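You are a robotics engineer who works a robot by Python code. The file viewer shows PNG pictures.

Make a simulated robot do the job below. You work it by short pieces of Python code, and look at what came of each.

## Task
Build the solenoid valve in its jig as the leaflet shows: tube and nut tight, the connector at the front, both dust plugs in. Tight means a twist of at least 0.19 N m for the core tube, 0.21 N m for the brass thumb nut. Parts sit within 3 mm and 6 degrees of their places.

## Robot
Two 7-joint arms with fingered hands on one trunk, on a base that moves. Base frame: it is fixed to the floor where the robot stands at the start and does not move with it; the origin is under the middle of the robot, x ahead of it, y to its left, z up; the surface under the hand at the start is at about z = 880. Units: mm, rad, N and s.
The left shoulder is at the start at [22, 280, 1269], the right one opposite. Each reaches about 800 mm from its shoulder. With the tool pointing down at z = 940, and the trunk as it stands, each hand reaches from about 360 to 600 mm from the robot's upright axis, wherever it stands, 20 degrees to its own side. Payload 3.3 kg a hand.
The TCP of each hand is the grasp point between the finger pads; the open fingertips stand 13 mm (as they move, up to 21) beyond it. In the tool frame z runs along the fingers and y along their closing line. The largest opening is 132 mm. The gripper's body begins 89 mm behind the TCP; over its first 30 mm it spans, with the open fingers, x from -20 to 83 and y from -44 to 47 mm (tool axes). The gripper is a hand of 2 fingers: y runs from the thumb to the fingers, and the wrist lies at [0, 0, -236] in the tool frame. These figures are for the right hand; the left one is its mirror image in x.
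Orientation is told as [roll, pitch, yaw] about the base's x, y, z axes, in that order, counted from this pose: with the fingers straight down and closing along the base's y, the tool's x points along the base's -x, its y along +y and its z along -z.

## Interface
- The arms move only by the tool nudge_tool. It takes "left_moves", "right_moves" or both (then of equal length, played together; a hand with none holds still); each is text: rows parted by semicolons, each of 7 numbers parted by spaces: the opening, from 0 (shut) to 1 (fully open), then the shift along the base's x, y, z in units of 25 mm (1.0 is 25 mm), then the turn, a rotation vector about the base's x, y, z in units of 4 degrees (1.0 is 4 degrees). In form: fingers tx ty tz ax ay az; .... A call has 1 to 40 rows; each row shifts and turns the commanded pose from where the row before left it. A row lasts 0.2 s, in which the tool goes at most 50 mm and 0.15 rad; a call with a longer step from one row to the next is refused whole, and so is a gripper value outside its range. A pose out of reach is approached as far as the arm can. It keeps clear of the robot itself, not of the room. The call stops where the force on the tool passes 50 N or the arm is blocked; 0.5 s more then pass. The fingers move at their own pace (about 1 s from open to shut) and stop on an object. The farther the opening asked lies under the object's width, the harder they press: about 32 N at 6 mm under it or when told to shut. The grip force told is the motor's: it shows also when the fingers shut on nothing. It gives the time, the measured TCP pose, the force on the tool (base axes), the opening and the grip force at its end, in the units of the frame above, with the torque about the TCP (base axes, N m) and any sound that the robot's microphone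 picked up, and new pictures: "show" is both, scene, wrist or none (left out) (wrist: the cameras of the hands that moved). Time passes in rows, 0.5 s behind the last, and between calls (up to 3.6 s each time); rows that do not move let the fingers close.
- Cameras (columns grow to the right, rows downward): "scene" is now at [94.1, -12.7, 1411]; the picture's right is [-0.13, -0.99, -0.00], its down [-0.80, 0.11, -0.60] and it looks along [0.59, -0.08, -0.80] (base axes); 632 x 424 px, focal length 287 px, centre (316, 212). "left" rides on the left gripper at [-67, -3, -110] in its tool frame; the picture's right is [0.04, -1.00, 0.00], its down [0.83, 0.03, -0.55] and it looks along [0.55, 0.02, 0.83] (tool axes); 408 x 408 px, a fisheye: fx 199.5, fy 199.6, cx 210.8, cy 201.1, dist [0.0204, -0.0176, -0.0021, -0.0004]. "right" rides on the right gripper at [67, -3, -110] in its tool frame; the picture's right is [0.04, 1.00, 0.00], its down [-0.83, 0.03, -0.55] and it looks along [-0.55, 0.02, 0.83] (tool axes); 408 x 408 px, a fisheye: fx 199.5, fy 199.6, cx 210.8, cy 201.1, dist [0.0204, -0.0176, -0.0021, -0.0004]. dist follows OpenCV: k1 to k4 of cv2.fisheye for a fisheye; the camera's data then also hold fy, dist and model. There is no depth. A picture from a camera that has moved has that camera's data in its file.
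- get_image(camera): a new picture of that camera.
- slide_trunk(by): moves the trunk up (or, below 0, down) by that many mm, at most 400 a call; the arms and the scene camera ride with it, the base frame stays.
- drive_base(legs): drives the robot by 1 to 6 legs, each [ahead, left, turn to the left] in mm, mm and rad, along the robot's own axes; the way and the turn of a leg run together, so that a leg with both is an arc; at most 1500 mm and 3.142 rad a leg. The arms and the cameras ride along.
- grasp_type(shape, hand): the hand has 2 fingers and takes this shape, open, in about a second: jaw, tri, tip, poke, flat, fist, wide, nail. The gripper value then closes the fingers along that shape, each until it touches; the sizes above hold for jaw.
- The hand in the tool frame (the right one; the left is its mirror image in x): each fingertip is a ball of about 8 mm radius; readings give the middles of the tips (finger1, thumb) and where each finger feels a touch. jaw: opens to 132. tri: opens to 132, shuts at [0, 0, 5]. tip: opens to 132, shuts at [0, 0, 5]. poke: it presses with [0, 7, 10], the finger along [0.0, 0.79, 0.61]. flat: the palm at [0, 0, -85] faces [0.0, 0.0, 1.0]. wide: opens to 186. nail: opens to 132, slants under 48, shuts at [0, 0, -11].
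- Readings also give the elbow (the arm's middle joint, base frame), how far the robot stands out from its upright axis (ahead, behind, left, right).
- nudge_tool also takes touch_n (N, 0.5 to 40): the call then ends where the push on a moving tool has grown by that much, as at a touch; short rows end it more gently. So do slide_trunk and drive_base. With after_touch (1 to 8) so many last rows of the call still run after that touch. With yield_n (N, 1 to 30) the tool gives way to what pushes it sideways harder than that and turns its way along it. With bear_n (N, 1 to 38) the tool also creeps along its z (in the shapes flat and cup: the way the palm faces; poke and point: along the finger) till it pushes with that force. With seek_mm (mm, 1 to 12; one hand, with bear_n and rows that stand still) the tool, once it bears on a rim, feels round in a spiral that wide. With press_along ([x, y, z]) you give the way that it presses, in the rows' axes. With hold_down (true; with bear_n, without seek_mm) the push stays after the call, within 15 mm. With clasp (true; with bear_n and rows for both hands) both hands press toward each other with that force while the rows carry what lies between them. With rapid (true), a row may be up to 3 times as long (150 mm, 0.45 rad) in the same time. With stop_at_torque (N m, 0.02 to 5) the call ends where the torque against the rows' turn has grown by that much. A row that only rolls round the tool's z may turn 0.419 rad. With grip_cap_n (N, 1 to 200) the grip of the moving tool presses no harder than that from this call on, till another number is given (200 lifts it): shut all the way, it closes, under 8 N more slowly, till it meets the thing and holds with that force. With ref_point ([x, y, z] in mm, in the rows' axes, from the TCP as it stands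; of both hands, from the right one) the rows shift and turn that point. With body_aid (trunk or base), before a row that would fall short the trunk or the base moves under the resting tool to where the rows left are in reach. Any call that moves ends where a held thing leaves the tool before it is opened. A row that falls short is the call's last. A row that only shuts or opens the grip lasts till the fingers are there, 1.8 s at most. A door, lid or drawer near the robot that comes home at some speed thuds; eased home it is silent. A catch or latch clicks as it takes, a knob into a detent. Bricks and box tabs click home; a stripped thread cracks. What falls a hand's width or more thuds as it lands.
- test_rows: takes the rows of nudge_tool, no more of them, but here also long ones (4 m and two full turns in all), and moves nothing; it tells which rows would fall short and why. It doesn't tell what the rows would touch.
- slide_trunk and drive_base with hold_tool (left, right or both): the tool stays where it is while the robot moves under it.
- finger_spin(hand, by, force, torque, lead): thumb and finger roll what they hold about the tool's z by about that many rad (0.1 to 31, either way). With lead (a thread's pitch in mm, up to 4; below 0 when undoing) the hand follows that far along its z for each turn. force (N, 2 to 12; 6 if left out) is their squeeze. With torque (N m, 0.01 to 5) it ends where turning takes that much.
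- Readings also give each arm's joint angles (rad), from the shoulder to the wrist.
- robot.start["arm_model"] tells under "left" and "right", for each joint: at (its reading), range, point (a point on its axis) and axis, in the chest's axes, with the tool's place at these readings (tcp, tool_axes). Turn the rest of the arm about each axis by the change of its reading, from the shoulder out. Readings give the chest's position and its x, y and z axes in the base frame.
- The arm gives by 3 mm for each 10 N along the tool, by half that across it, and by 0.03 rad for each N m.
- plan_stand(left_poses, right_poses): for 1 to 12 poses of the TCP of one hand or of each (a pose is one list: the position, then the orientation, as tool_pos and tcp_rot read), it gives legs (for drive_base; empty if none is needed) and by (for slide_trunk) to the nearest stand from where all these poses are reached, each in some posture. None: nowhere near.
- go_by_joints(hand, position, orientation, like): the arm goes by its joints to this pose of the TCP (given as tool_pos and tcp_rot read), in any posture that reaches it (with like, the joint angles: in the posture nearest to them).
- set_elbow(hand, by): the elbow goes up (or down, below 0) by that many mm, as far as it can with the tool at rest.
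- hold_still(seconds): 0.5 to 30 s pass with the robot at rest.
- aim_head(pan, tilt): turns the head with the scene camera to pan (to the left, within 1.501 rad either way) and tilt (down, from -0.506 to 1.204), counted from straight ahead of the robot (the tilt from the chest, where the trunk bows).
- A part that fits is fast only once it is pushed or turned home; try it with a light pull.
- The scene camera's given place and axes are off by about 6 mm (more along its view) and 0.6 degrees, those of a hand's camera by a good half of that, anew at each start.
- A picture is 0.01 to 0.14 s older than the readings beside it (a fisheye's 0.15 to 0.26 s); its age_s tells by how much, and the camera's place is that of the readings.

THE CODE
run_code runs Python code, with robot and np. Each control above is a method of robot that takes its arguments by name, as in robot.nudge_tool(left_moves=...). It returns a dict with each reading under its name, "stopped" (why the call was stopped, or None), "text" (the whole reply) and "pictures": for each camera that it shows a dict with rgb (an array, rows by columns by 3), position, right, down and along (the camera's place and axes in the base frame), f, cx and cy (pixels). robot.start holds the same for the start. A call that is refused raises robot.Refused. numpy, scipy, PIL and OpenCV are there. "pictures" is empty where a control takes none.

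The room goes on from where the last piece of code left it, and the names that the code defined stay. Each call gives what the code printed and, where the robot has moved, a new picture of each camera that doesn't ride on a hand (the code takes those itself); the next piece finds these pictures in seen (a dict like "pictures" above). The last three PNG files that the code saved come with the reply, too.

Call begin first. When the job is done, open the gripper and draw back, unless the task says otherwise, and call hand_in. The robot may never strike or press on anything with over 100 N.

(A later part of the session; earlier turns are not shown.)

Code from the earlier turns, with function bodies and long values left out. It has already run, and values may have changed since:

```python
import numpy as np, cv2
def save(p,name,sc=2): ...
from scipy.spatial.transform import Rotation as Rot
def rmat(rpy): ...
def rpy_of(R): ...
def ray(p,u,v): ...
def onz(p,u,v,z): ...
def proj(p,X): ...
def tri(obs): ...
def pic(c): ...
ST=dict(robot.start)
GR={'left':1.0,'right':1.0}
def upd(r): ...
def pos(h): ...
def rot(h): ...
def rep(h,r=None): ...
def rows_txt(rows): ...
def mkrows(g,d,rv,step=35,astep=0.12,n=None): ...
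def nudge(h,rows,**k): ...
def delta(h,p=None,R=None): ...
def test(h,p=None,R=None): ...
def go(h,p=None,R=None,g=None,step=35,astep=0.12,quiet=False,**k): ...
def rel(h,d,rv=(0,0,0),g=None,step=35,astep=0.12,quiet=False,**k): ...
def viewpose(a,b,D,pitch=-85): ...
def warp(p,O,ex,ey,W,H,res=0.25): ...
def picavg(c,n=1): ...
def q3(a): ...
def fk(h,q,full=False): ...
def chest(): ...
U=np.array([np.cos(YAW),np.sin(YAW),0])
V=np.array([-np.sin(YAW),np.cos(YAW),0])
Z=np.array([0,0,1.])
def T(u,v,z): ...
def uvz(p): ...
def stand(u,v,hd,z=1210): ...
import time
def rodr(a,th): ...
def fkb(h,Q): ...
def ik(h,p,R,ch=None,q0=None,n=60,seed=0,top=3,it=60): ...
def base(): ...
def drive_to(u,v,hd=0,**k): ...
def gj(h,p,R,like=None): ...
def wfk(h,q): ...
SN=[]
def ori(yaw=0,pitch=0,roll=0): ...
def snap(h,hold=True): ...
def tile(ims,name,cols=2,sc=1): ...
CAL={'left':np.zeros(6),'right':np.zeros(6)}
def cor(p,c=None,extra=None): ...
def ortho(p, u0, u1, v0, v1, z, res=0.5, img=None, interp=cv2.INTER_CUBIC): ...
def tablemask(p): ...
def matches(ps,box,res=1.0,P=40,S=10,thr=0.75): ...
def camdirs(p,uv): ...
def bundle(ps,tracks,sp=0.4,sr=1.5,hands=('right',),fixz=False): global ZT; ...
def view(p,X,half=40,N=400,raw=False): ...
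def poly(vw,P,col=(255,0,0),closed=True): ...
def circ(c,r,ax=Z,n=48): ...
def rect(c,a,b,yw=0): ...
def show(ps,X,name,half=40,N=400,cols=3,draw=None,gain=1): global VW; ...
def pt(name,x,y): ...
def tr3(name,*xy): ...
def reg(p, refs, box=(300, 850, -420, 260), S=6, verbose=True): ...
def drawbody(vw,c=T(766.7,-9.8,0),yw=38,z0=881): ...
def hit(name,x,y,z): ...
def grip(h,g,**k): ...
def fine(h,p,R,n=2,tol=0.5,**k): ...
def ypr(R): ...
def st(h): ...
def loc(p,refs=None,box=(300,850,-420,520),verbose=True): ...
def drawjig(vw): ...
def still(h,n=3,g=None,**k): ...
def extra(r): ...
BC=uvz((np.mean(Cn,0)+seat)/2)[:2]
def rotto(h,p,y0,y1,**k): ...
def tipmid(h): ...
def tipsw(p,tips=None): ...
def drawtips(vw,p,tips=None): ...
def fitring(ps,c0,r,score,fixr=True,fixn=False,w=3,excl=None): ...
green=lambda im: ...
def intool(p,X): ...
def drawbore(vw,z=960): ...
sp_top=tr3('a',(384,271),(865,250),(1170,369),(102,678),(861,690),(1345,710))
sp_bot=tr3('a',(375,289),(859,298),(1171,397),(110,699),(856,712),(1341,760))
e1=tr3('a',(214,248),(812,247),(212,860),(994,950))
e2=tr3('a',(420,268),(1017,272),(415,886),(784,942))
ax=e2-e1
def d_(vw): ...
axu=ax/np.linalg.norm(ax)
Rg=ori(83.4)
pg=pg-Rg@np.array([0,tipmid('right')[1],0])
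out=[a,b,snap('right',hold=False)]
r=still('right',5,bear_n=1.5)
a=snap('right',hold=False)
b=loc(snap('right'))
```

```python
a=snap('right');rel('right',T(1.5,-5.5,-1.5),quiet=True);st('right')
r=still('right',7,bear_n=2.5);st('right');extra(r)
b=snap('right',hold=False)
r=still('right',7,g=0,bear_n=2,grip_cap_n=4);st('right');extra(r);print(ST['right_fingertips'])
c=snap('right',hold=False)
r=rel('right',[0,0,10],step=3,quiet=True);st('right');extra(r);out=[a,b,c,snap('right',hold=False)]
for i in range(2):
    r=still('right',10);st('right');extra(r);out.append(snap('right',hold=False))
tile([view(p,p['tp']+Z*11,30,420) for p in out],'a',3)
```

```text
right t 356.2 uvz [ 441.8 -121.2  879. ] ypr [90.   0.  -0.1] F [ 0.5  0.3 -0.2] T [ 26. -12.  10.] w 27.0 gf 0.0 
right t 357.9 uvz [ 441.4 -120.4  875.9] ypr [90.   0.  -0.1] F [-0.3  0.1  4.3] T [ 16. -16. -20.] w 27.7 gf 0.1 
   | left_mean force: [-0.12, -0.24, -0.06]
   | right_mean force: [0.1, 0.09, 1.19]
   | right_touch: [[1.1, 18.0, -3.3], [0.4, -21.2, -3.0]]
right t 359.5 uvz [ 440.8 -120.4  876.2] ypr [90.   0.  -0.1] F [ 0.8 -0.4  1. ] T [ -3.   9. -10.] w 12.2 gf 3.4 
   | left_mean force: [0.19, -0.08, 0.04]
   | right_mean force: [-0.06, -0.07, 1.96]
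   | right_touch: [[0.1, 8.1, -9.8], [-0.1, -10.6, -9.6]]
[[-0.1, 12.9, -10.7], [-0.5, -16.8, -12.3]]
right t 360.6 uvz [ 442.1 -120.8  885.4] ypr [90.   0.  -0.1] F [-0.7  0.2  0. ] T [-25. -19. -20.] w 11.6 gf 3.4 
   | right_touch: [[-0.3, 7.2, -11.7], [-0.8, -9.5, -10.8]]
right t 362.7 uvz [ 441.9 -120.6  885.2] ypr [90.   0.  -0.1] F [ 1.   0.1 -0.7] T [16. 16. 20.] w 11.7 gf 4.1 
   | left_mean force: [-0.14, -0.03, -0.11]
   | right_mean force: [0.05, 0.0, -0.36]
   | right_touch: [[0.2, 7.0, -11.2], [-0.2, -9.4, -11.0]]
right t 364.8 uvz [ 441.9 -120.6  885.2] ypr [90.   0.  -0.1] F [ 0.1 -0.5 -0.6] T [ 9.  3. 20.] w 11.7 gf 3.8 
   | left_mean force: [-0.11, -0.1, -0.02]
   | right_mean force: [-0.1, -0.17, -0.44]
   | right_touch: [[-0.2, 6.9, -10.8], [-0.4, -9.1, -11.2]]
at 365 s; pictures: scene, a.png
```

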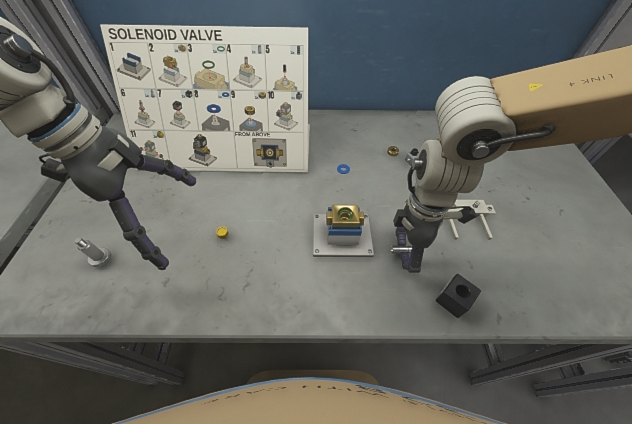

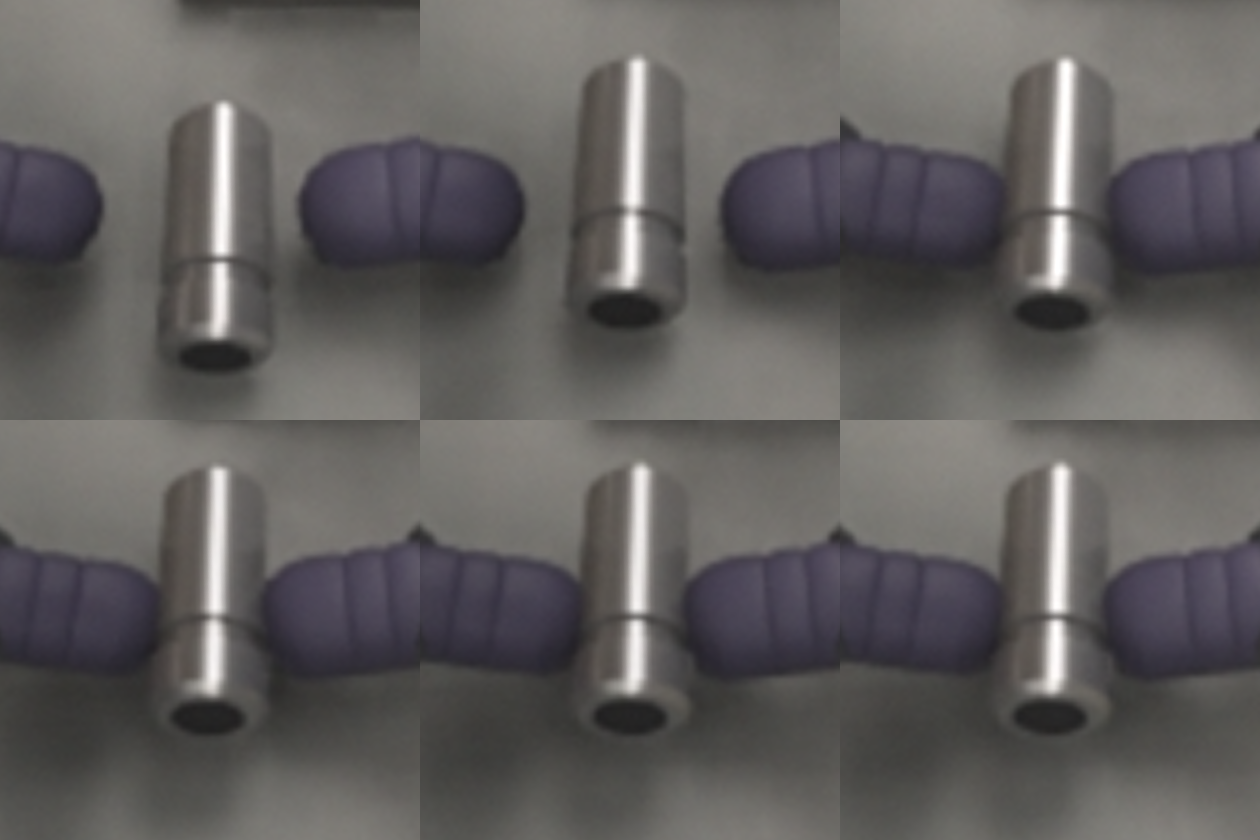

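```python
rel('right',[0,0,40],step=5,quiet=True);go('right',T(470,-110,1010),ori(90),step=12,quiet=True);st('right')
def pathik(h,ways,q=None,n=8,verbose=True):
    q=ST[h+'_joint angles'] if q is None else q;p0,Ra=pos(h),rot(h)
    for p1,R1 in ways:
        rv=Rot.from_matrix(R1@Ra.T).as_rotvec();worst=(0,9)
        for s in np.linspace(0,1,n+1)[1:]:
            o=ik(h,p0+s*(p1-p0),Rot.from_rotvec(s*rv).as_matrix()@Ra,q0=q,it=25)[0];q=o[2];worst=(max(worst[0],o[0]),min(worst[1],o[1]))
        print('  worst',worst,'q',q,'elbow',uvz(o[3]));p0,Ra=p1,R1
def testway(h,ways):
    rows=[];p0,Ra=pos(h),rot(h)
    for p1,R1 in ways:
        rows+=mkrows(GR[h],p1-p0,Rot.from_matrix(R1@Ra.T).as_rotvec(),step=70,astep=0.2);p0,Ra=p1,R1
    print(robot.test_rows(**{h+'_moves':rows_txt(rows[:40])})['text'])
for yw in(225,250):
    W=[(T(484,-90,1010),ori(180,20)),(T(484,-80,1010),ori(yw,55)),(T(484,-70,1010),ori(yw,88)),(T(484,-5,975),ori(yw,88))]
    pathik('right',W);testway('right',W)
```

```text
right t 369.6 uvz [ 468.3 -109.4 1007.5] ypr [90.1 -0.1  0.4] F [ 0.2 -1.3 -1.1] T [-38.  18.  10.] w 11.1 gf 3.9 
  worst (0, 0.36) q [2.15, 0.22, -2.11, 2.06, -1.03, -0.04, -1.37] elbow [ 355.6 -261.3 1399. ]
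  worst (30.2, 0.0) q [1.53, 1.03, -1.91, 2.35, -0.29, -0.57, -3.0] elbow [ 273.6 -458.  1239. ]
  worst (237.6, 0.0) q [1.36, 0.75, -2.57, 2.06, 1.26, -0.14, -3.0] elbow [ 315.3 -408.2 1183. ]
  worst (251.6, 0.0) q [1.26, 0.44, -2.57, 1.88, 1.44, -0.32, -3.0] elbow [ 351.5 -330.6 1147. ]
right hand would fall short: row 15, 16, 17, 18, 19 (row 15: joint 7 at its end (1 is at the shoulder); short by 4.0 mm and 0.209 rad; another posture of the arm reaches the last pose; with body_aid the robot looks for a place from which the rows are in reach)
right fingertips at the last pose, as now bent (base frame): [[451.0, -183.0, 977.0], [438.0, -157.0, 977.0]]
  worst (0, 0.36) q [2.15, 0.22, -2.11, 2.06, -1.03, -0.04, -1.37] elbow [ 355.6 -261.3 1399. ]
  worst (75.6, 0.0) q [2.04, 0.83, -2.57, 2.06, 0.14, 0.12, -3.0] elbow [ 300.1 -425.2 1326. ]
  worst (124.3, 0.0) q [1.5, 0.76, -2.57, 1.72, 1.06, 0.37, -3.0] elbow [ 320.8 -411.5 1214. ]
  worst (123.7, 0.0) q [1.38, 0.52, -2.57, 1.6, 1.16, 0.19, -3.0] elbow [ 352.3 -353.7 1180. ]
right hand would fall short: row 16, 17, 18, 19, 20, 21 (row 16: joint 3, 7 at its end (1 is at the shoulder); short by 2.0 mm and 0.227 rad; another posture of the arm reaches the last pose; with body_aid the robot looks for a place from which the rows are in reach)
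right fingertips at the last pose, as now bent (base frame): [[458.0, -184.0, 977.0], [436.0, -166.0, 977.0]]
at 370 s; pictures: scene
```

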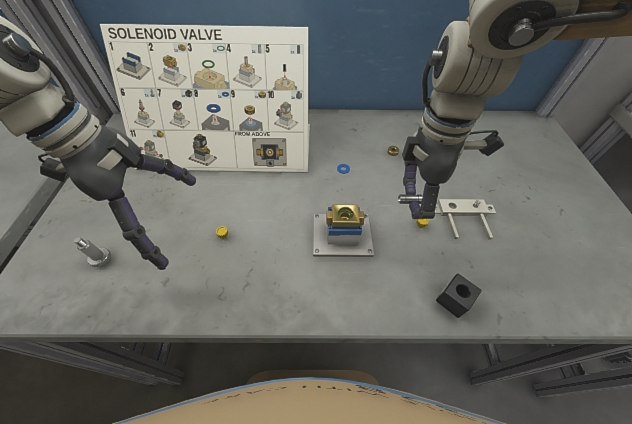

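```python
for yw in(-90,-110):
    W=[(T(484,-100,1010),ori(0,0)),(T(484,-90,1010),ori(-50,20)),(T(484,-80,1010),ori(-80,55)),(T(484,-70,1010),ori(yw,88)),(T(484,-5,975),ori(yw,88))]
    pathik('right',W);testway('right',W)
```

```text
worst (0, 0.35) q [2.09, 0.21, -2.13, 1.67, -1.07, 0.45, 1.43] elbow [ 364.1 -258.3 1383. ]
  worst (0, 0.4) q [1.97, 0.32, -2.11, 1.44, -1.02, 0.73, 2.07] elbow [ 372.  -289.4 1350. ]
  worst (0, 0.48) q [1.54, 0.8, -1.73, 1.54, -0.73, 0.75, 2.38] elbow [ 325.5 -409.9 1242. ]
  worst (0, 0.62) q [0.91, 0.85, -1.29, 1.43, -0.38, 0.97, 2.35] elbow [ 272.  -423.5 1130. ]
  worst (0, 0.66) q [0.83, 0.66, -1.23, 1.34, -0.46, 0.85, 2.24] elbow [ 287.3 -379.9 1095. ]
every row is in reach
right fingertips at the last pose, as now bent (base frame): [[463.0, -181.0, 977.0], [436.0, -171.0, 977.0]]
  worst (0, 0.35) q [2.09, 0.21, -2.13, 1.67, -1.07, 0.45, 1.43] elbow [ 364.1 -258.3 1383. ]
  worst (0, 0.4) q [1.97, 0.32, -2.11, 1.44, -1.02, 0.73, 2.07] elbow [ 372.  -289.4 1350. ]
  worst (0, 0.48) q [1.54, 0.8, -1.73, 1.54, -0.73, 0.75, 2.38] elbow [ 325.5 -409.9 1242. ]
  worst (0, 0.51) q [0.65, 1.02, -1.22, 1.82, 0.0, 0.5, 2.49] elbow [ 214.  -454.6 1121. ]
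  worst (0, 0.54) q [0.54, 0.79, -1.13, 1.73, -0.11, 0.39, 2.33] elbow [ 224.9 -410.5 1070. ]
every row is in reach
right fingertips at the last pose, as now bent (base frame): [[457.0, -183.0, 977.0], [435.0, -165.0, 977.0]]
at 370 s; pictures: scene
```

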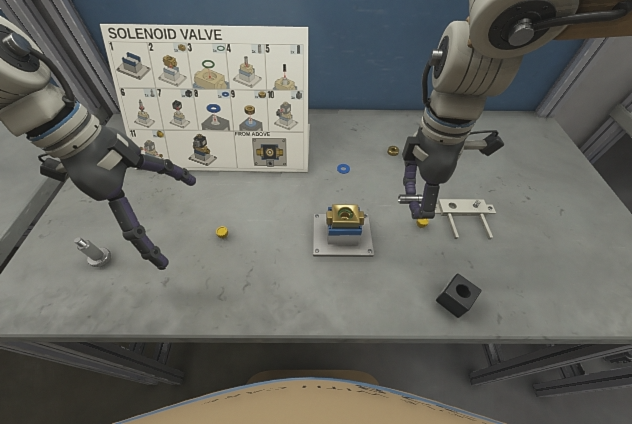

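```python
for p_,R_ in[(T(484,-110,1000),ori(0,0)),(T(484,-100,1000),ori(-50,20)),(T(484,-80,1000),ori(-80,55)),(T(484,-70,1000),ori(-90,84))]:
    r=go('right',p_,R_,astep=0.09,quiet=True)
    if r['stopped']: break
st('right');extra(r);print(ST['right_joint angles'],uvz(ST['right_elbow']))
def obspose(yaw,D,pitch=45,tgt=None,h='left'):
    tgt=T(*BC,970) if tgt is None else tgt
    R=ori(yaw,pitch);d=R[:,2].copy();d[2]=0;d/=np.linalg.norm(d)
    return tgt-d*D,R
for yw in(110,130,150,40,20):
    p_,R_=obspose(yw,60);print(yw,ik('left',p_,R_,q0=ST['left_joint angles']))
a=snap('right');save(view(a,a['tp']-V*11,35,600),'a',1)
```

```text
right t 381.1 uvz [ 483.9  -67.8 1000.1] ypr [-91.5  83.8  -1.4] F [-0.3  0.6  0.2] T [ 26. -12. -10.] w 11.6 gf 3.6 
   | right_touch: [[-0.5, 7.4, -11.1], [1.1, -9.2, -10.8]]
[0.932, 0.864, -1.288, 1.475, -0.449, 0.883, 2.339] [ 271.9 -431.2 1135.9]
110 [(0.0, 0.53, [1.49, 0.5, -1.75, 1.99, -0.61, -0.3, 0.07], [501.0, 303.0, 1223.0])]
130 [(0.0, 0.36, [1.55, 0.3, -1.81, 2.15, -0.8, -0.76, 0.69], [500.0, 245.0, 1236.0])]
150 [(0.0, 0.14, [1.85, -0.26, -2.02, 2.1, -1.21, -0.79, 1.87], [429.0, 100.0, 1314.0])]
40 [(41.4, 0.0, [1.41, -0.33, -2.51, 0.03, -0.01, 1.75, -0.53], [454.0, 123.0, 1237.0])]
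20 [(92.9, 0.06, [1.69, -0.26, -2.5, 0.61, 0.0, 1.56, -0.74], [411.0, 77.0, 1203.0])]
at 382 s; pictures: scene, a.png
```

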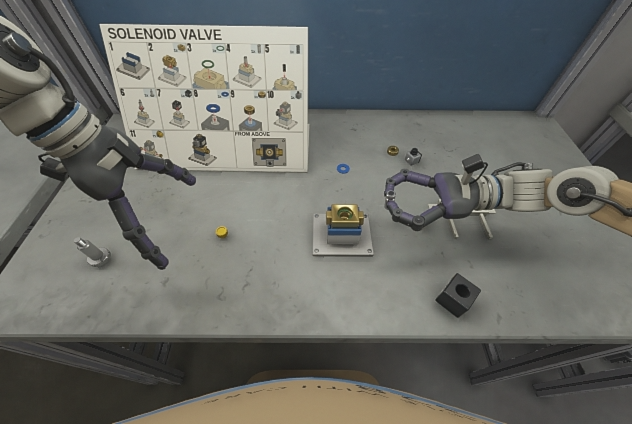

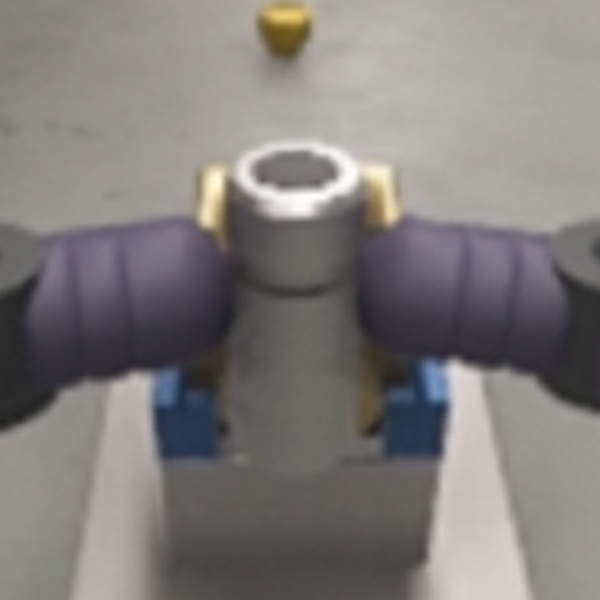

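```python
p_,R_=obspose(130,72);go('left',p_+T(0,60,40),R_,quiet=True);go('left',p_,R_,quiet=True);st('left')
Rh=ori(-90,84)
tgt=lambda z:T(*BC,z)-Rh@np.array([0,-1.2,-11.2])
go('right',tgt(993),Rh,step=12,quiet=True);st('right')
a=loc(snap('right'));b=loc(snap('left',hold=False))
show([a,b],T(*BC,978),'a',38,650,draw=drawbore,gain=1.3);
```

```text
left t 385.1 uvz [436.8  47.6 968.7] ypr [129.8  45.2  -0.6] F [-0.7 -0.1  0.8] T [ 9.  3. 10.] w 132.2 gf 0.0 
right t 386.9 uvz [485.7   7.4 993.6] ypr [-87.5  84.1   2.5] F [-0.7  0.4 -1.6] T [-26.  12.   0.] w 11.6 gf 3.6 
loc: few 1
loc 91 16 read [437.1  48.2 971. ] true-read [-0.2  0.7  1.2] ex [ 0.1  0.7 -0.9 -2.   1.6  1.6]
at 387 s; pictures: scene, a.png
```

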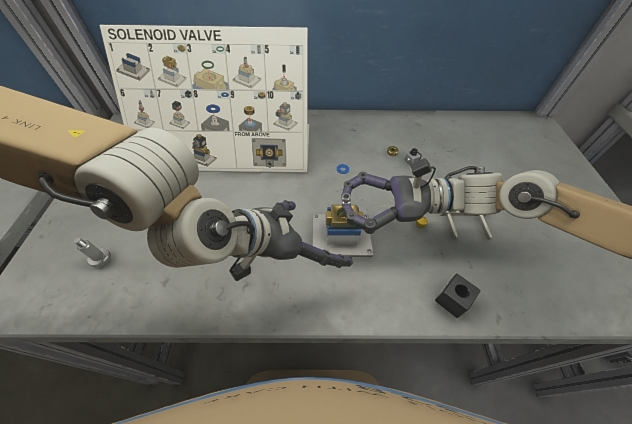

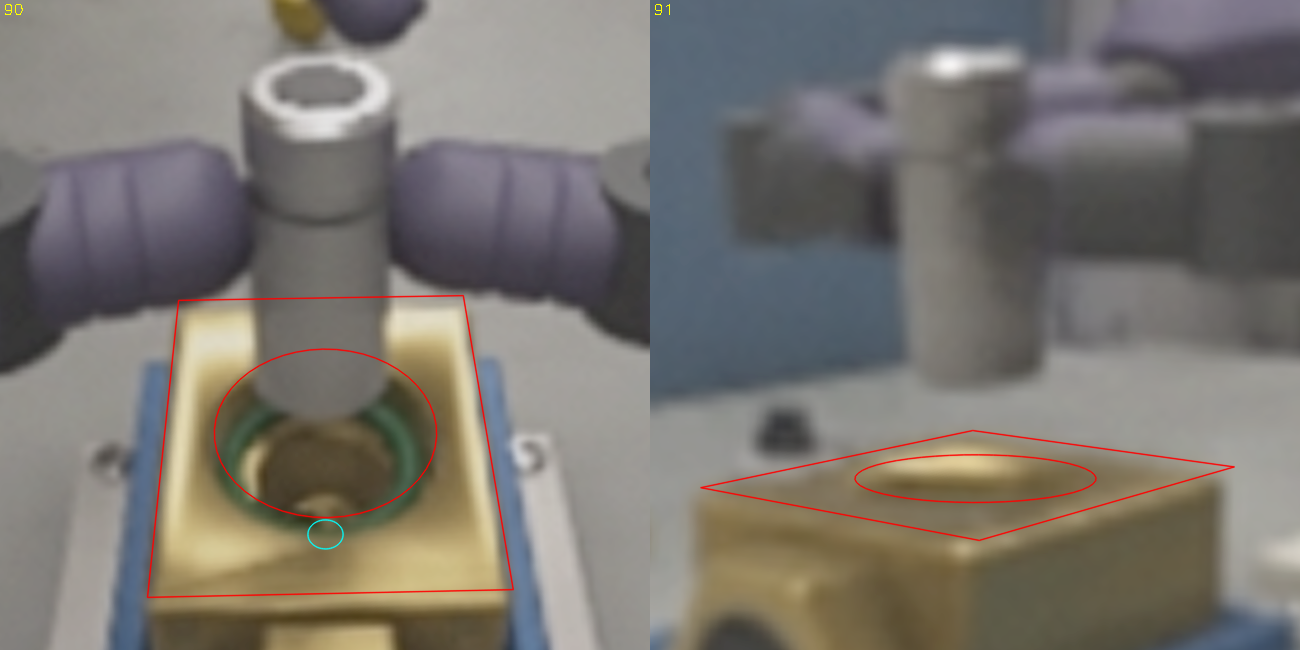

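```python
pb_=tr3('a',(325,362),(986,367));pt_=tr3('a',(323,77),(965,54));d=uvz(pt_-pb_);print(d,np.linalg.norm(d),np.degrees(d[:2]/d[2]),BC)
```

```text
[484.  -6. 973.] err [-1.5  1.5 -1.9 -1.1]
[ 484.    -2.2 1009.4] err [-1.1  2.  -1.3 -1.5]
[-0.   3.8 36.4] 36.579716552705456 [-0.   5.9] [484.2  -4.6]
at 387 s; pictures: none, as the robot has not moved
```

```python
inh=rot('right').T@(pb_-pos('right'));print(inh)
Rh=ori(-90,89.6)
go('right',T(*BC,962)-Rh@inh,Rh,step=4,astep=0.04,quiet=True);st('right')
a=snap('right');b=snap('left',hold=False);print(ST['right_mean force'])
show([a,b],T(*BC,972),'a',34,650,draw=drawbore,gain=1.3);
```

```text
[-20.5  -1.8 -10.1]
right t 388.3 uvz [485.5   6.5 982.8] ypr [-67.2  89.8  22.7] F [-0.7  0.9 -0.8] T [ -9.  -3. -20.] w 11.6 gf 3.6 
[-0.23, 0.18, -0.19]
at 389 s; pictures: scene, a.png
```

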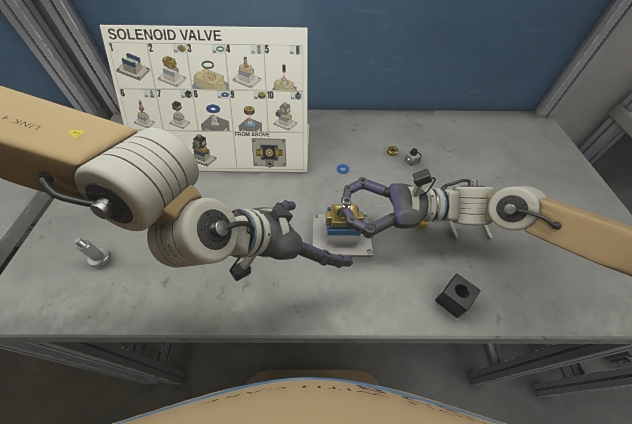

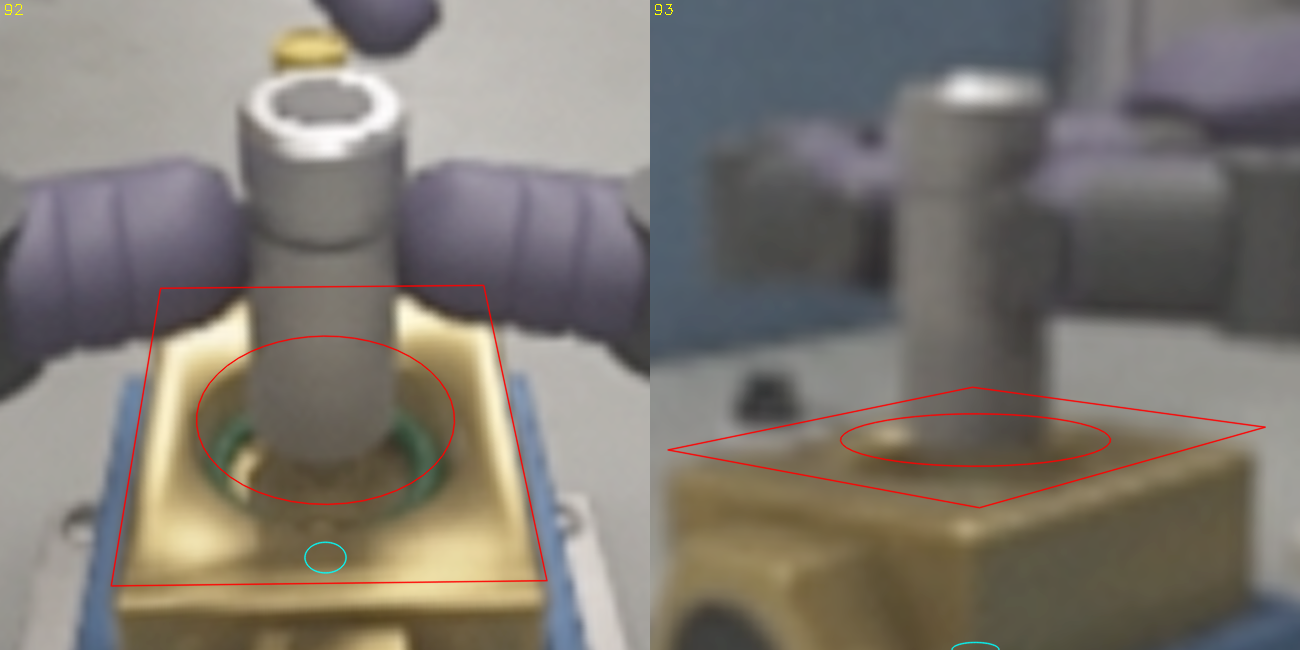

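```python
def relp(h,d,rv,refw,**k):
    # shift d and turn rv about the world point refw
    R=Rot.from_rotvec(rv).as_matrix();p=pos(h);return rel(h,np.array(d)+(R@(p-refw)+refw-p),rv,quiet=True,**k)
relp('right',T(0.4,1.7,0),U*np.radians(1.5),T(*BC,962));st('right')
a=snap('right');b=snap('left',hold=False)
r=rel('right',[0,0,-14],step=1.5,touch_n=1.5,quiet=True);st('right');extra(r)
c=snap('right');d=snap('left',hold=False);print(ST['right_mean force'])
show([a,b,c,d],T(*BC,968),'a',32,600,cols=2,gain=1.3);
```

```text
right t 389.4 uvz [485.7   6.8 983.4] ypr [ 89.9  88.6 179.7] F [-0.1  0.6 -0.2] T [  6.  44. -10.] w 11.6 gf 4.1 
right t 392.2 uvz [486.3   6.4 968.7] ypr [ 88.5  88.7 178.4] F [ 0.3 -0.8 -0.4] T [ 16. -16.  20.] w 11.8 gf 3.3 
   | right_touch: [[-0.2, 7.2, -10.8], [0.2, -10.0, -11.1]]
[-0.17, -0.41, -0.67]
at 393 s; pictures: scene, a.png
```

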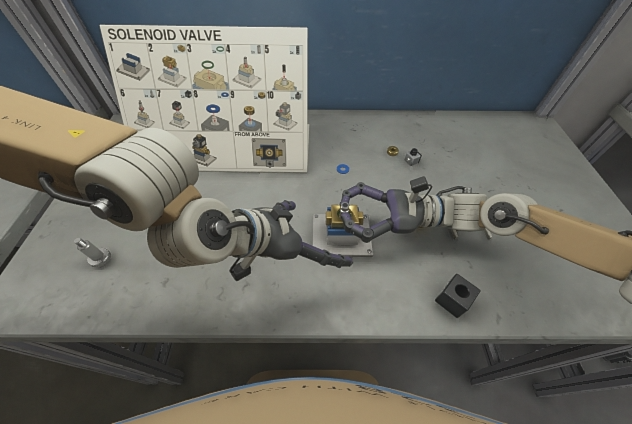

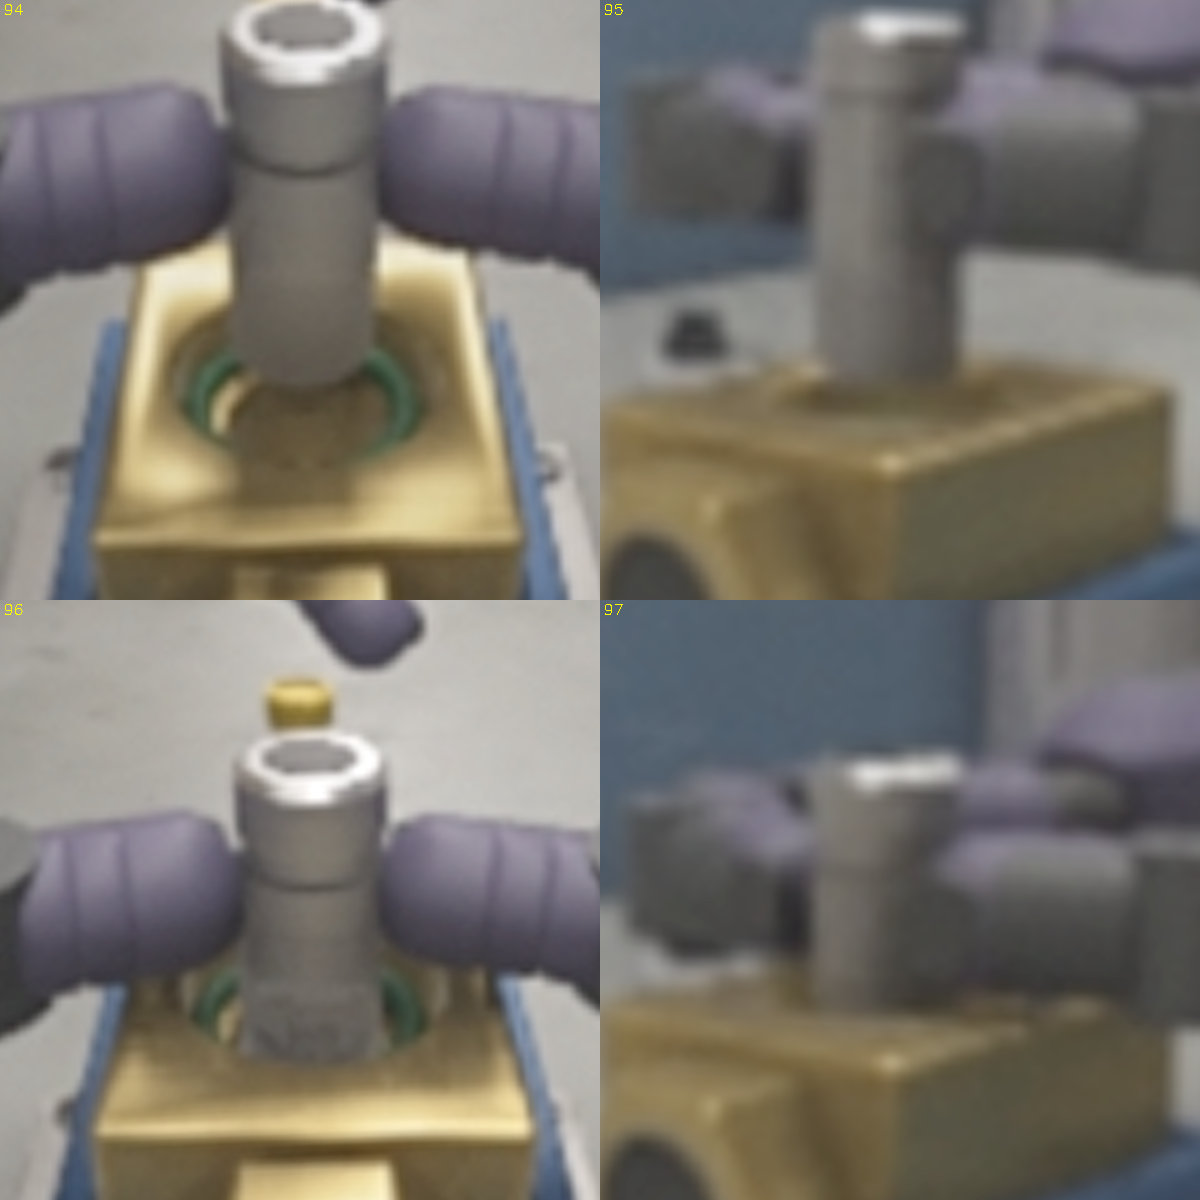

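```python
r=rel('right',[0,0,-2],step=1,touch_n=1.0,quiet=True);st('right')
r=grip('right',30/132);extra(r);still('right',2)
c=snap('right');d=snap('left',hold=False)
rel('right',T(0,-10,25),step=8,quiet=True)
go('right',T(484,-70,1010),ori(-90,80),quiet=True)
e=snap('right');f_=snap('left',hold=False)
show([c,d,e,f_],T(*BC,965),'a',32,600,cols=2,gain=1.3);
```

```text
right t 393.4 uvz [486.2   7.1 967.7] ypr [ 87.1  88.8 177.1] F [ 0.2 -0.7  0.3] T [-3.  9.  0.] w 11.8 gf 4.0 
right w 30.5 gf 0.0 tips [[-0.6, 23.0, -10.1], [0.0, -24.3, -11.1]] F [0.5, 0.9, 0.5] None
   | left_mean force: [-0.14, -0.1, 0.06]
   | right_mean force: [-0.03, -0.27, 0.09]
at 398 s; pictures: scene, a.png
```

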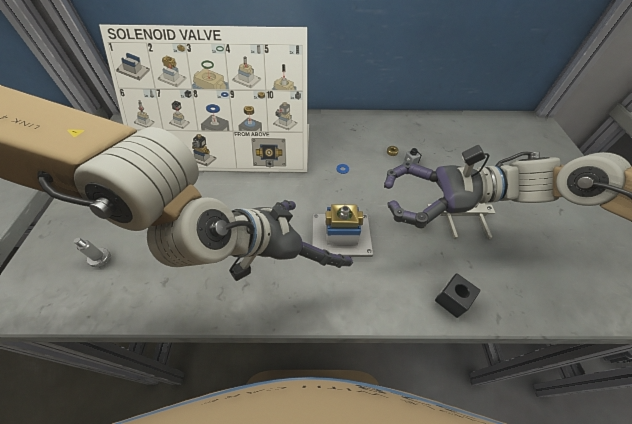

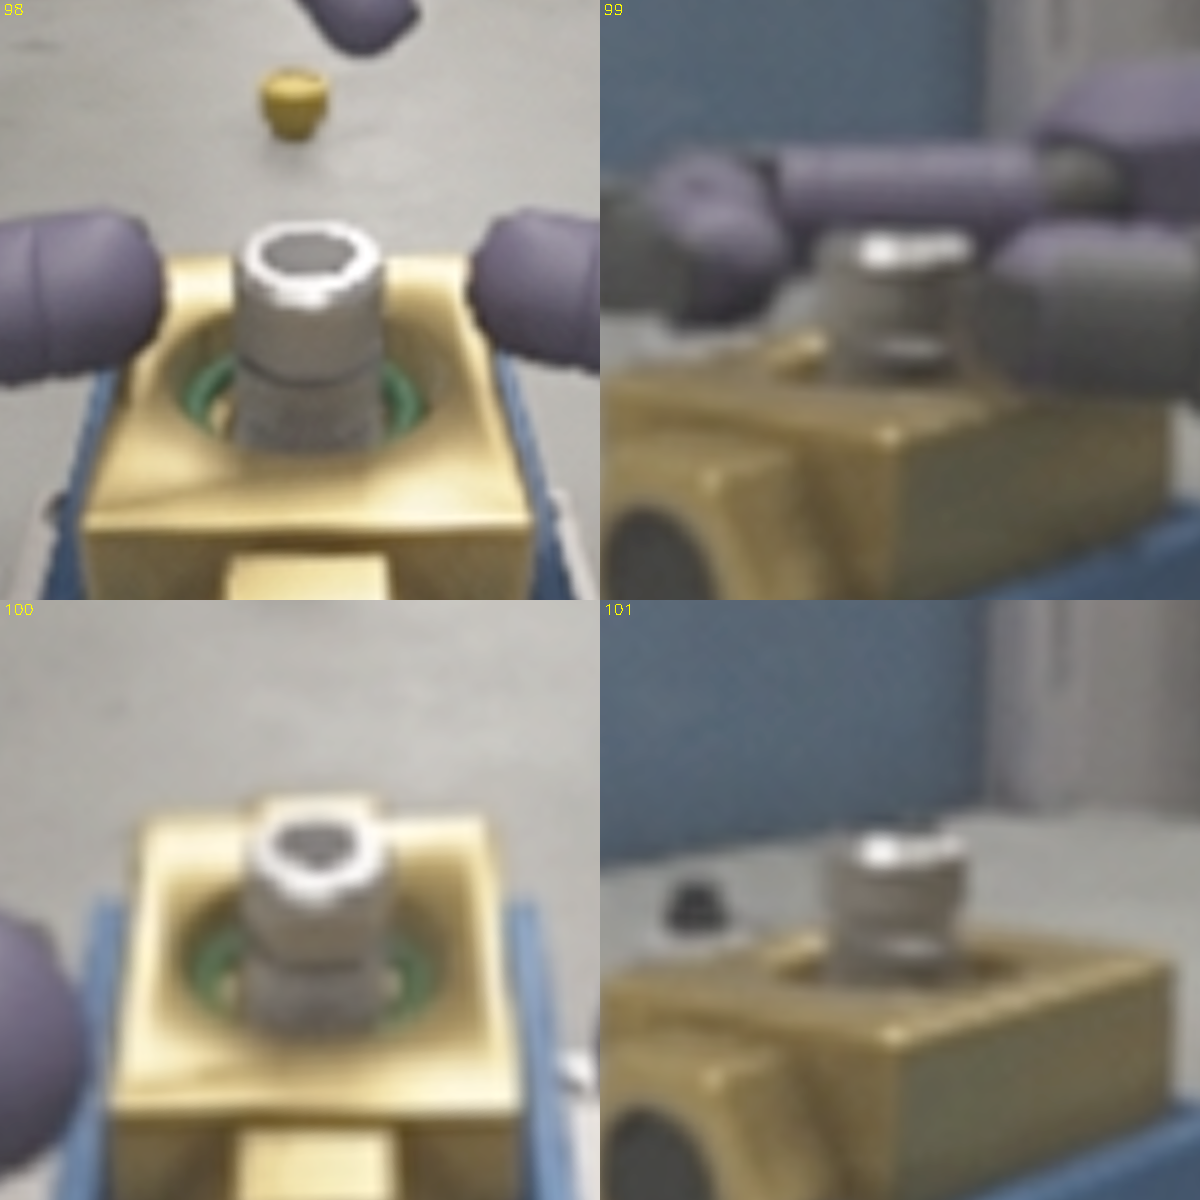

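```python
t0=time.time()
ids=[i for i in range(len(SN)) if i<66 or i in(66,72,73,82,89,90,91,92,93,100,101)]
ids=[i for i in ids if i not in(18,21,22,40,41,48,49,50,51,60)]
PS=[SN[i] for i in ids]
for p in PS: p.setdefault('ex',np.zeros(6))
ZT=881.0
tr=matches(PS,(300,850,-420,560),S=6);print(len(tr),time.time()-t0)
CAL0={k:v.copy() for k,v in CAL.items()}
x=bundle(PS,tr,sp=0.5,sr=1.5,hands=('right','left'));print(time.time()-t0)
E=np.array([p['ex'] for p in PS]);print(E.std(0).round(2).tolist(),CAL0)
```

```text
390 39.61107516288757
n 2563 cal [0.58, 3.92, 0.09, 0.24, 3.63, -0.39, 2.44, 0.26, -6.58, -0.41, -0.87, 6.56, 880.37] sd [0.14, 0.16, 0.21, 0.4, 0.42, 0.44, 0.15, 0.2, 0.22, 0.5, 0.52, 0.53, 0.21] med res 0.18
134.75385856628418
[0.37, 0.4, 0.43, 0.74, 0.86, 0.74] {'left': array([ 2.6,  0.1, -5.6, -0.5, -0.7,  5.2]), 'right': array([ 0.4,  4.3, -0.7, -0.1,  5.2, -1.9])}
at 398 s; pictures: none, as the robot has not moved
```

```python
REF=[i for i in ids if i<66]
for p_,R_ in[(T(500,-120,1010),ori(-80,55)),(T(520,-200,1010),ori(-50,20)),(T(553,-299,960),ori(0,0))]:
    r=go('right',p_,R_,quiet=True)
grip('right',19/132)
go('right',T(553.4,-299.3,925),ori(90),quiet=True);a=loc(snap('right'))
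go('right',T(553.4,-299.3,925),ori(0),quiet=True);b=loc(snap('right'))
def d_(vw):
    poly(vw,circ(sp_top-Z*.7,4.5));poly(vw,circ(sp_bot-Z*.7,5.3),(0,255,0))
show([a,b,SN[56],SN[58]],sp_top-Z*5,'a',16,500,cols=2,draw=d_);
```

```text
right w 18.9 gf 0.1 tips [[-0.2, 17.2, -10.9], [-0.5, -17.8, -10.6]] F [0.1, 0.6, -0.6] None
loc 102 56 read [ 553.9 -297.   924.9] true-read [-0.6 -0.2  0.6] ex [ 0.5  0.2 -0.5  0.4  1.1  1.3]
loc 103 50 read [ 552.6 -298.9  925.8] true-read [ 0.2 -1.5 -0.1] ex [-1.4  0.2  0.1  0.4 -1.3  1.8]
at 414 s; pictures: scene, a.png
```

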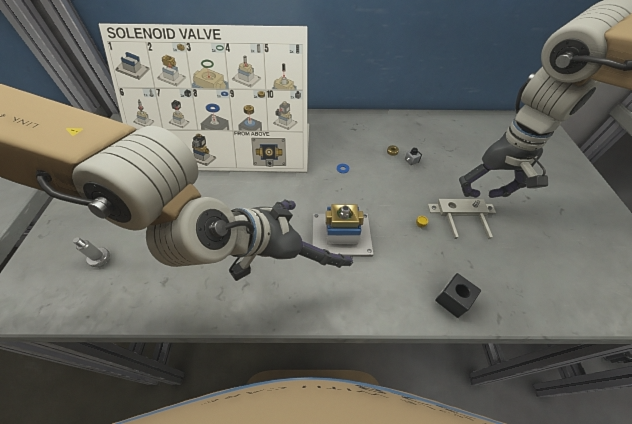

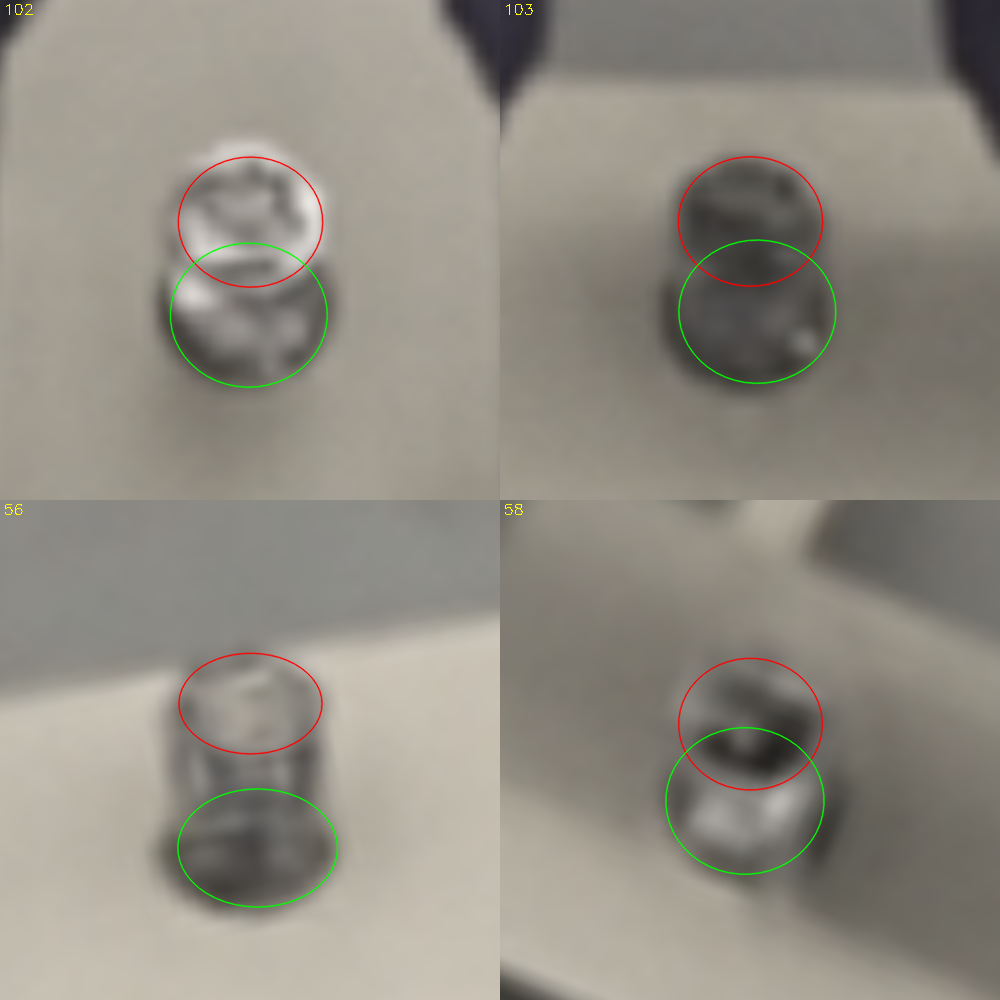

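```python
def truepos(p): return p['tp']+p['dT']
def servo(h,P,R,tol=0.35,n=4,**k):
    go(h,P,R,quiet=True,step=8,**k)
    for i in range(n):
        a=loc(snap(h),verbose=False);e=P-truepos(a);print('  servo',a['id'],'true',uvz(truepos(a)),'err',uvz(e).round(2).tolist())
        if np.abs(e[:2]).max()<tol and abs(e[2])<1 or i==n-1: break
        rel(h,e*0.9,quiet=True)
    return a
Rs=ori(0);a=servo('right',T(553.3,-298.9,892.8)-Rs@np.array([0,-0.5,0]),Rs,touch_n=2);st('right')
show([a],sp_top-Z*5,'a',22,600,draw=lambda vw:(d_(vw),drawtips(vw,a)));
```

```text
servo 104 true [ 554.6 -298.2  892.8] err [-1.27, -0.2, 0.03]
  servo 105 true [ 551.1 -297.7  891.6] err [2.24, -0.7, 1.18]
  servo 106 true [ 554.9 -301.7  893.4] err [-1.59, 3.28, -0.61]
  servo 107 true [ 552.9 -296.8  892.5] err [0.45, -1.64, 0.3]
right t 419.3 uvz [ 552.8 -297.7  892.5] ypr [ 0.1  0.1 -0.1] F [-0.2 -0.5  1. ] T [ 19.   7. -20.] w 18.9 gf 0.1
at 419 s; pictures: scene, a.png
```

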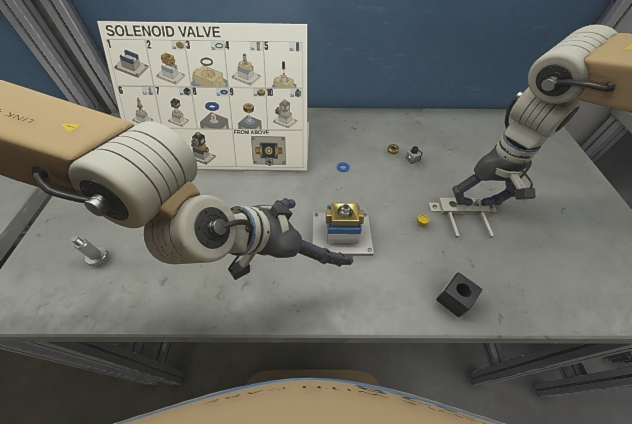

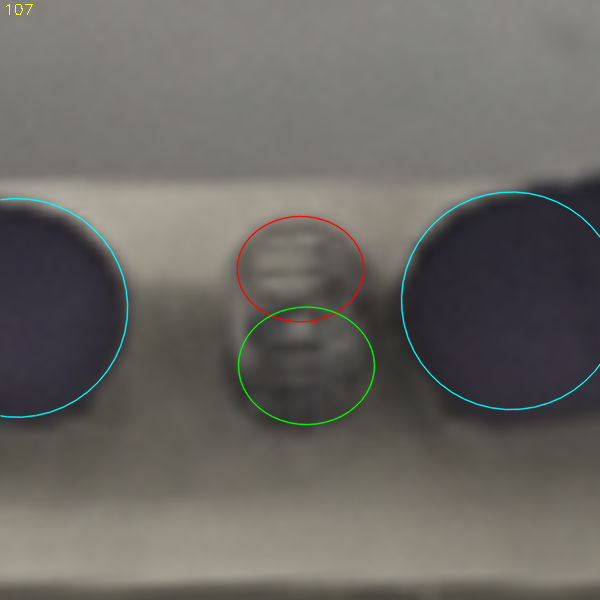

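```python
def shift(p,q,X,half=14):
    # how far (mm, picture right/down) the scene round X moved in q against p, same camera pose assumed
    q2=dict(p);q2['rgb']=q['rgb'];A=view(p,X,half,140)['rgb'].mean(2).astype(np.float32);B=view(q2,X,half*1.5,210)['rgb'].mean(2).astype(np.float32)
    c=cv2.matchTemplate(B,A,cv2.TM_CCOEFF_NORMED);_,mx,_,(i,j)=cv2.minMaxLoc(c);return np.array([i-35,j-35])*half/70,round(mx,2)
a=SN[107];Xr=T(553.5,-249.3,894)-U*22
for i in range(4):
    b=snap('right');print('hold',ST['time'],uvz(b['tp']),shift(a,b,Xr),ST['chest position'])
for i in range(4):
    still('right',1);b=snap('right',hold=False);print('row0',ST['time'],uvz(b['tp']),shift(a,b,Xr),ST['chest position'])
for i in range(4):
    rel('right',T(0,-0.4,0),quiet=True);b=snap('right');print('move',ST['time'],uvz(b['tp']),shift(a,b,Xr),ST['chest position'])
```

```text
hold 419.8 [ 552.8 -297.8  892.5] (array([-0.2,  0. ]), 1.0) [101.1, 23.2, 1247.8]
hold 420.3 [ 552.8 -297.8  892.5] (array([0., 0.]), 1.0) [101.1, 23.2, 1247.8]
hold 420.9 [ 552.8 -297.8  892.5] (array([-0.2,  0. ]), 1.0) [101.1, 23.2, 1247.8]
hold 421.4 [ 552.8 -297.8  892.5] (array([0., 0.]), 1.0) [101.1, 23.2, 1247.8]
row0 421.6 [ 552.8 -297.8  892.5] (array([0., 0.]), 1.0) [101.1, 23.2, 1247.8]
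row0 421.9 [ 552.8 -297.8  892.5] (array([0., 0.]), 1.0) [101.1, 23.2, 1247.8]
row0 422.2 [ 552.8 -297.8  892.5] (array([0., 0.]), 1.0) [101.1, 23.2, 1247.8]
row0 422.5 [ 552.8 -297.8  892.5] (array([0., 0.]), 1.0) [101.1, 23.2, 1247.8]
move 423.3 [ 552.8 -297.8  892.5] (array([0., 0.]), 1.0) [101.1, 23.2, 1247.8]
move 424.2 [ 552.9 -297.9  893.4] (array([-1.2,  0. ]), 1.0) [101.1, 23.2, 1247.8]
move 425.4 [ 553.5 -299.   891.3] (array([-1., -1.]), 1.0) [101.1, 23.2, 1247.8]
move 426.1 [ 553.5 -299.   891.3] (array([-1.2, -1. ]), 1.0) [101.1, 23.2, 1247.8]
at 426 s; pictures: scene
```

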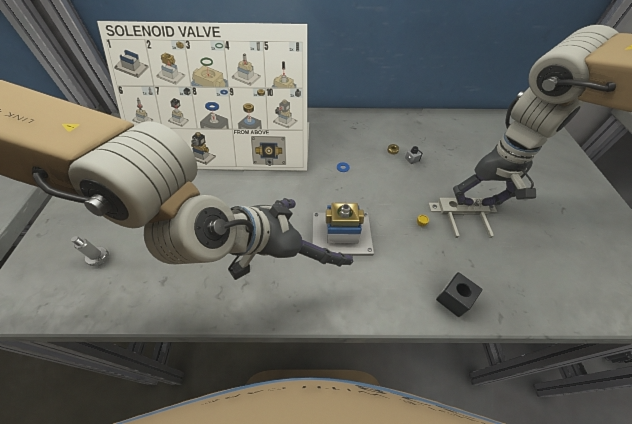

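```python
a=loc(snap('right'));print(uvz(truepos(a)),ST['right_mean force'],ST.get('right_touch'))
show([a],sp_top-Z*5,'a',22,600,draw=lambda vw:(d_(vw),drawtips(vw,a)));
```

```text
loc 120 39 read [ 553.5 -299.   891.3] true-read [ 0.2 -0.3 -0.3] ex [-0.4  0.2  0.4  1.   0.4  1.8]
[ 553.8 -299.3  891. ] [0.0, 0.07, 0.28] [[-0.1, 7.5, -11.5], [-2.1, -9.5, -10.9]]
at 427 s; pictures: scene, a.png
```

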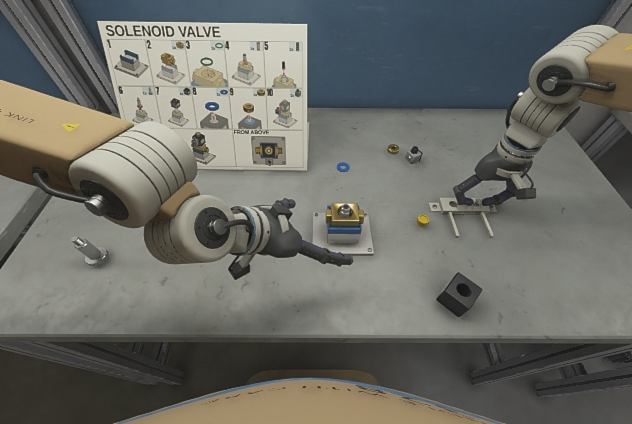

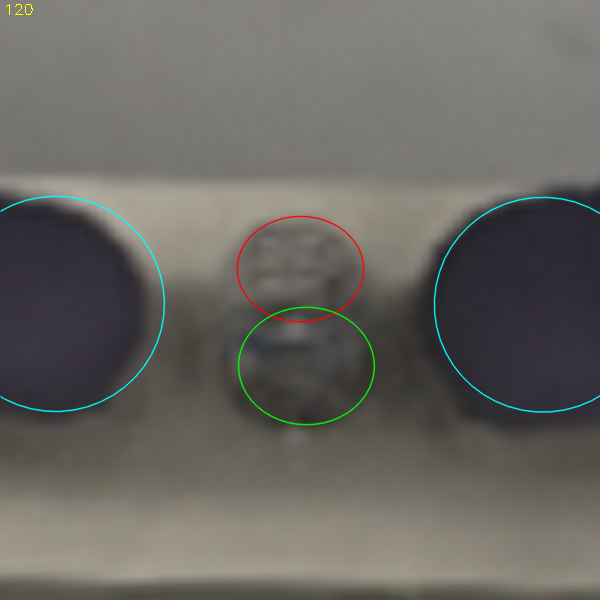

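```python
r=still('right',8,g=0,grip_cap_n=2.5);st('right');extra(r);print(ST['right_fingertips'])
out=[snap('right',hold=False)]
r=still('right',5);st('right');extra(r)
r=rel('right',[0,0,5],step=2,quiet=True);st('right');extra(r);out.append(snap('right',hold=False))
r=still('right',10);st('right');extra(r);out.append(snap('right',hold=False))
tile([view(p,p['tp']+Z*8,22,450) for p in out],'a',3)
```

```text
right t 429.0 uvz [ 553.5 -299.   891.3] ypr [ 0.1  0.1 -0.1] F [ 0.3 -0.3 -0.3] T [ -3. -22. -40.] w 7.3 gf 2.9 
   | left_mean force: [0.14, 0.06, -0.14]
   | right_mean force: [0.07, -0.05, 0.13]
   | right_touch: [[-0.9, 3.6, -10.7], [-0.3, -5.8, -11.3]]
[[-0.6, 11.1, -10.5], [0.7, -13.1, -11.7]]
right t 430.1 uvz [ 553.5 -299.   891.3] ypr [ 0.1  0.1 -0.1] F [ 0.3 -0.1  0.3] T [-25. -19.  20.] w 7.3 gf 2.4 
   | left_mean force: [0.01, -0.01, -0.3]
   | right_mean force: [0.23, -0.07, -0.05]
   | right_touch: [[-1.0, 3.3, -10.9], [-1.4, -5.8, -10.3]]
right t 431.0 uvz [ 552.5 -298.2  898.2] ypr [ 0.1  0.1 -0.1] F [-0.1  0.6  0.1] T [32.  1. 30.] w 7.2 gf 1.9 
   | right_touch: [[-1.6, 4.3, -10.9], [-1.2, -6.5, -10.3]]
right t 433.1 uvz [ 552.4 -298.2  898.1] ypr [ 0.1  0.1 -0.1] F [-0.6  0.5  0.4] T [ -3. -22.  10.] w 7.2 gf 1.8 
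   | left_mean force: [-0.02, 0.07, -0.11]
   | right_mean force: [0.1, 0.31, 0.1]
   | right_touch: [[-2.1, 3.5, -11.1], [-1.2, -5.9, -10.9]]
at 433 s; pictures: scene, a.png
```

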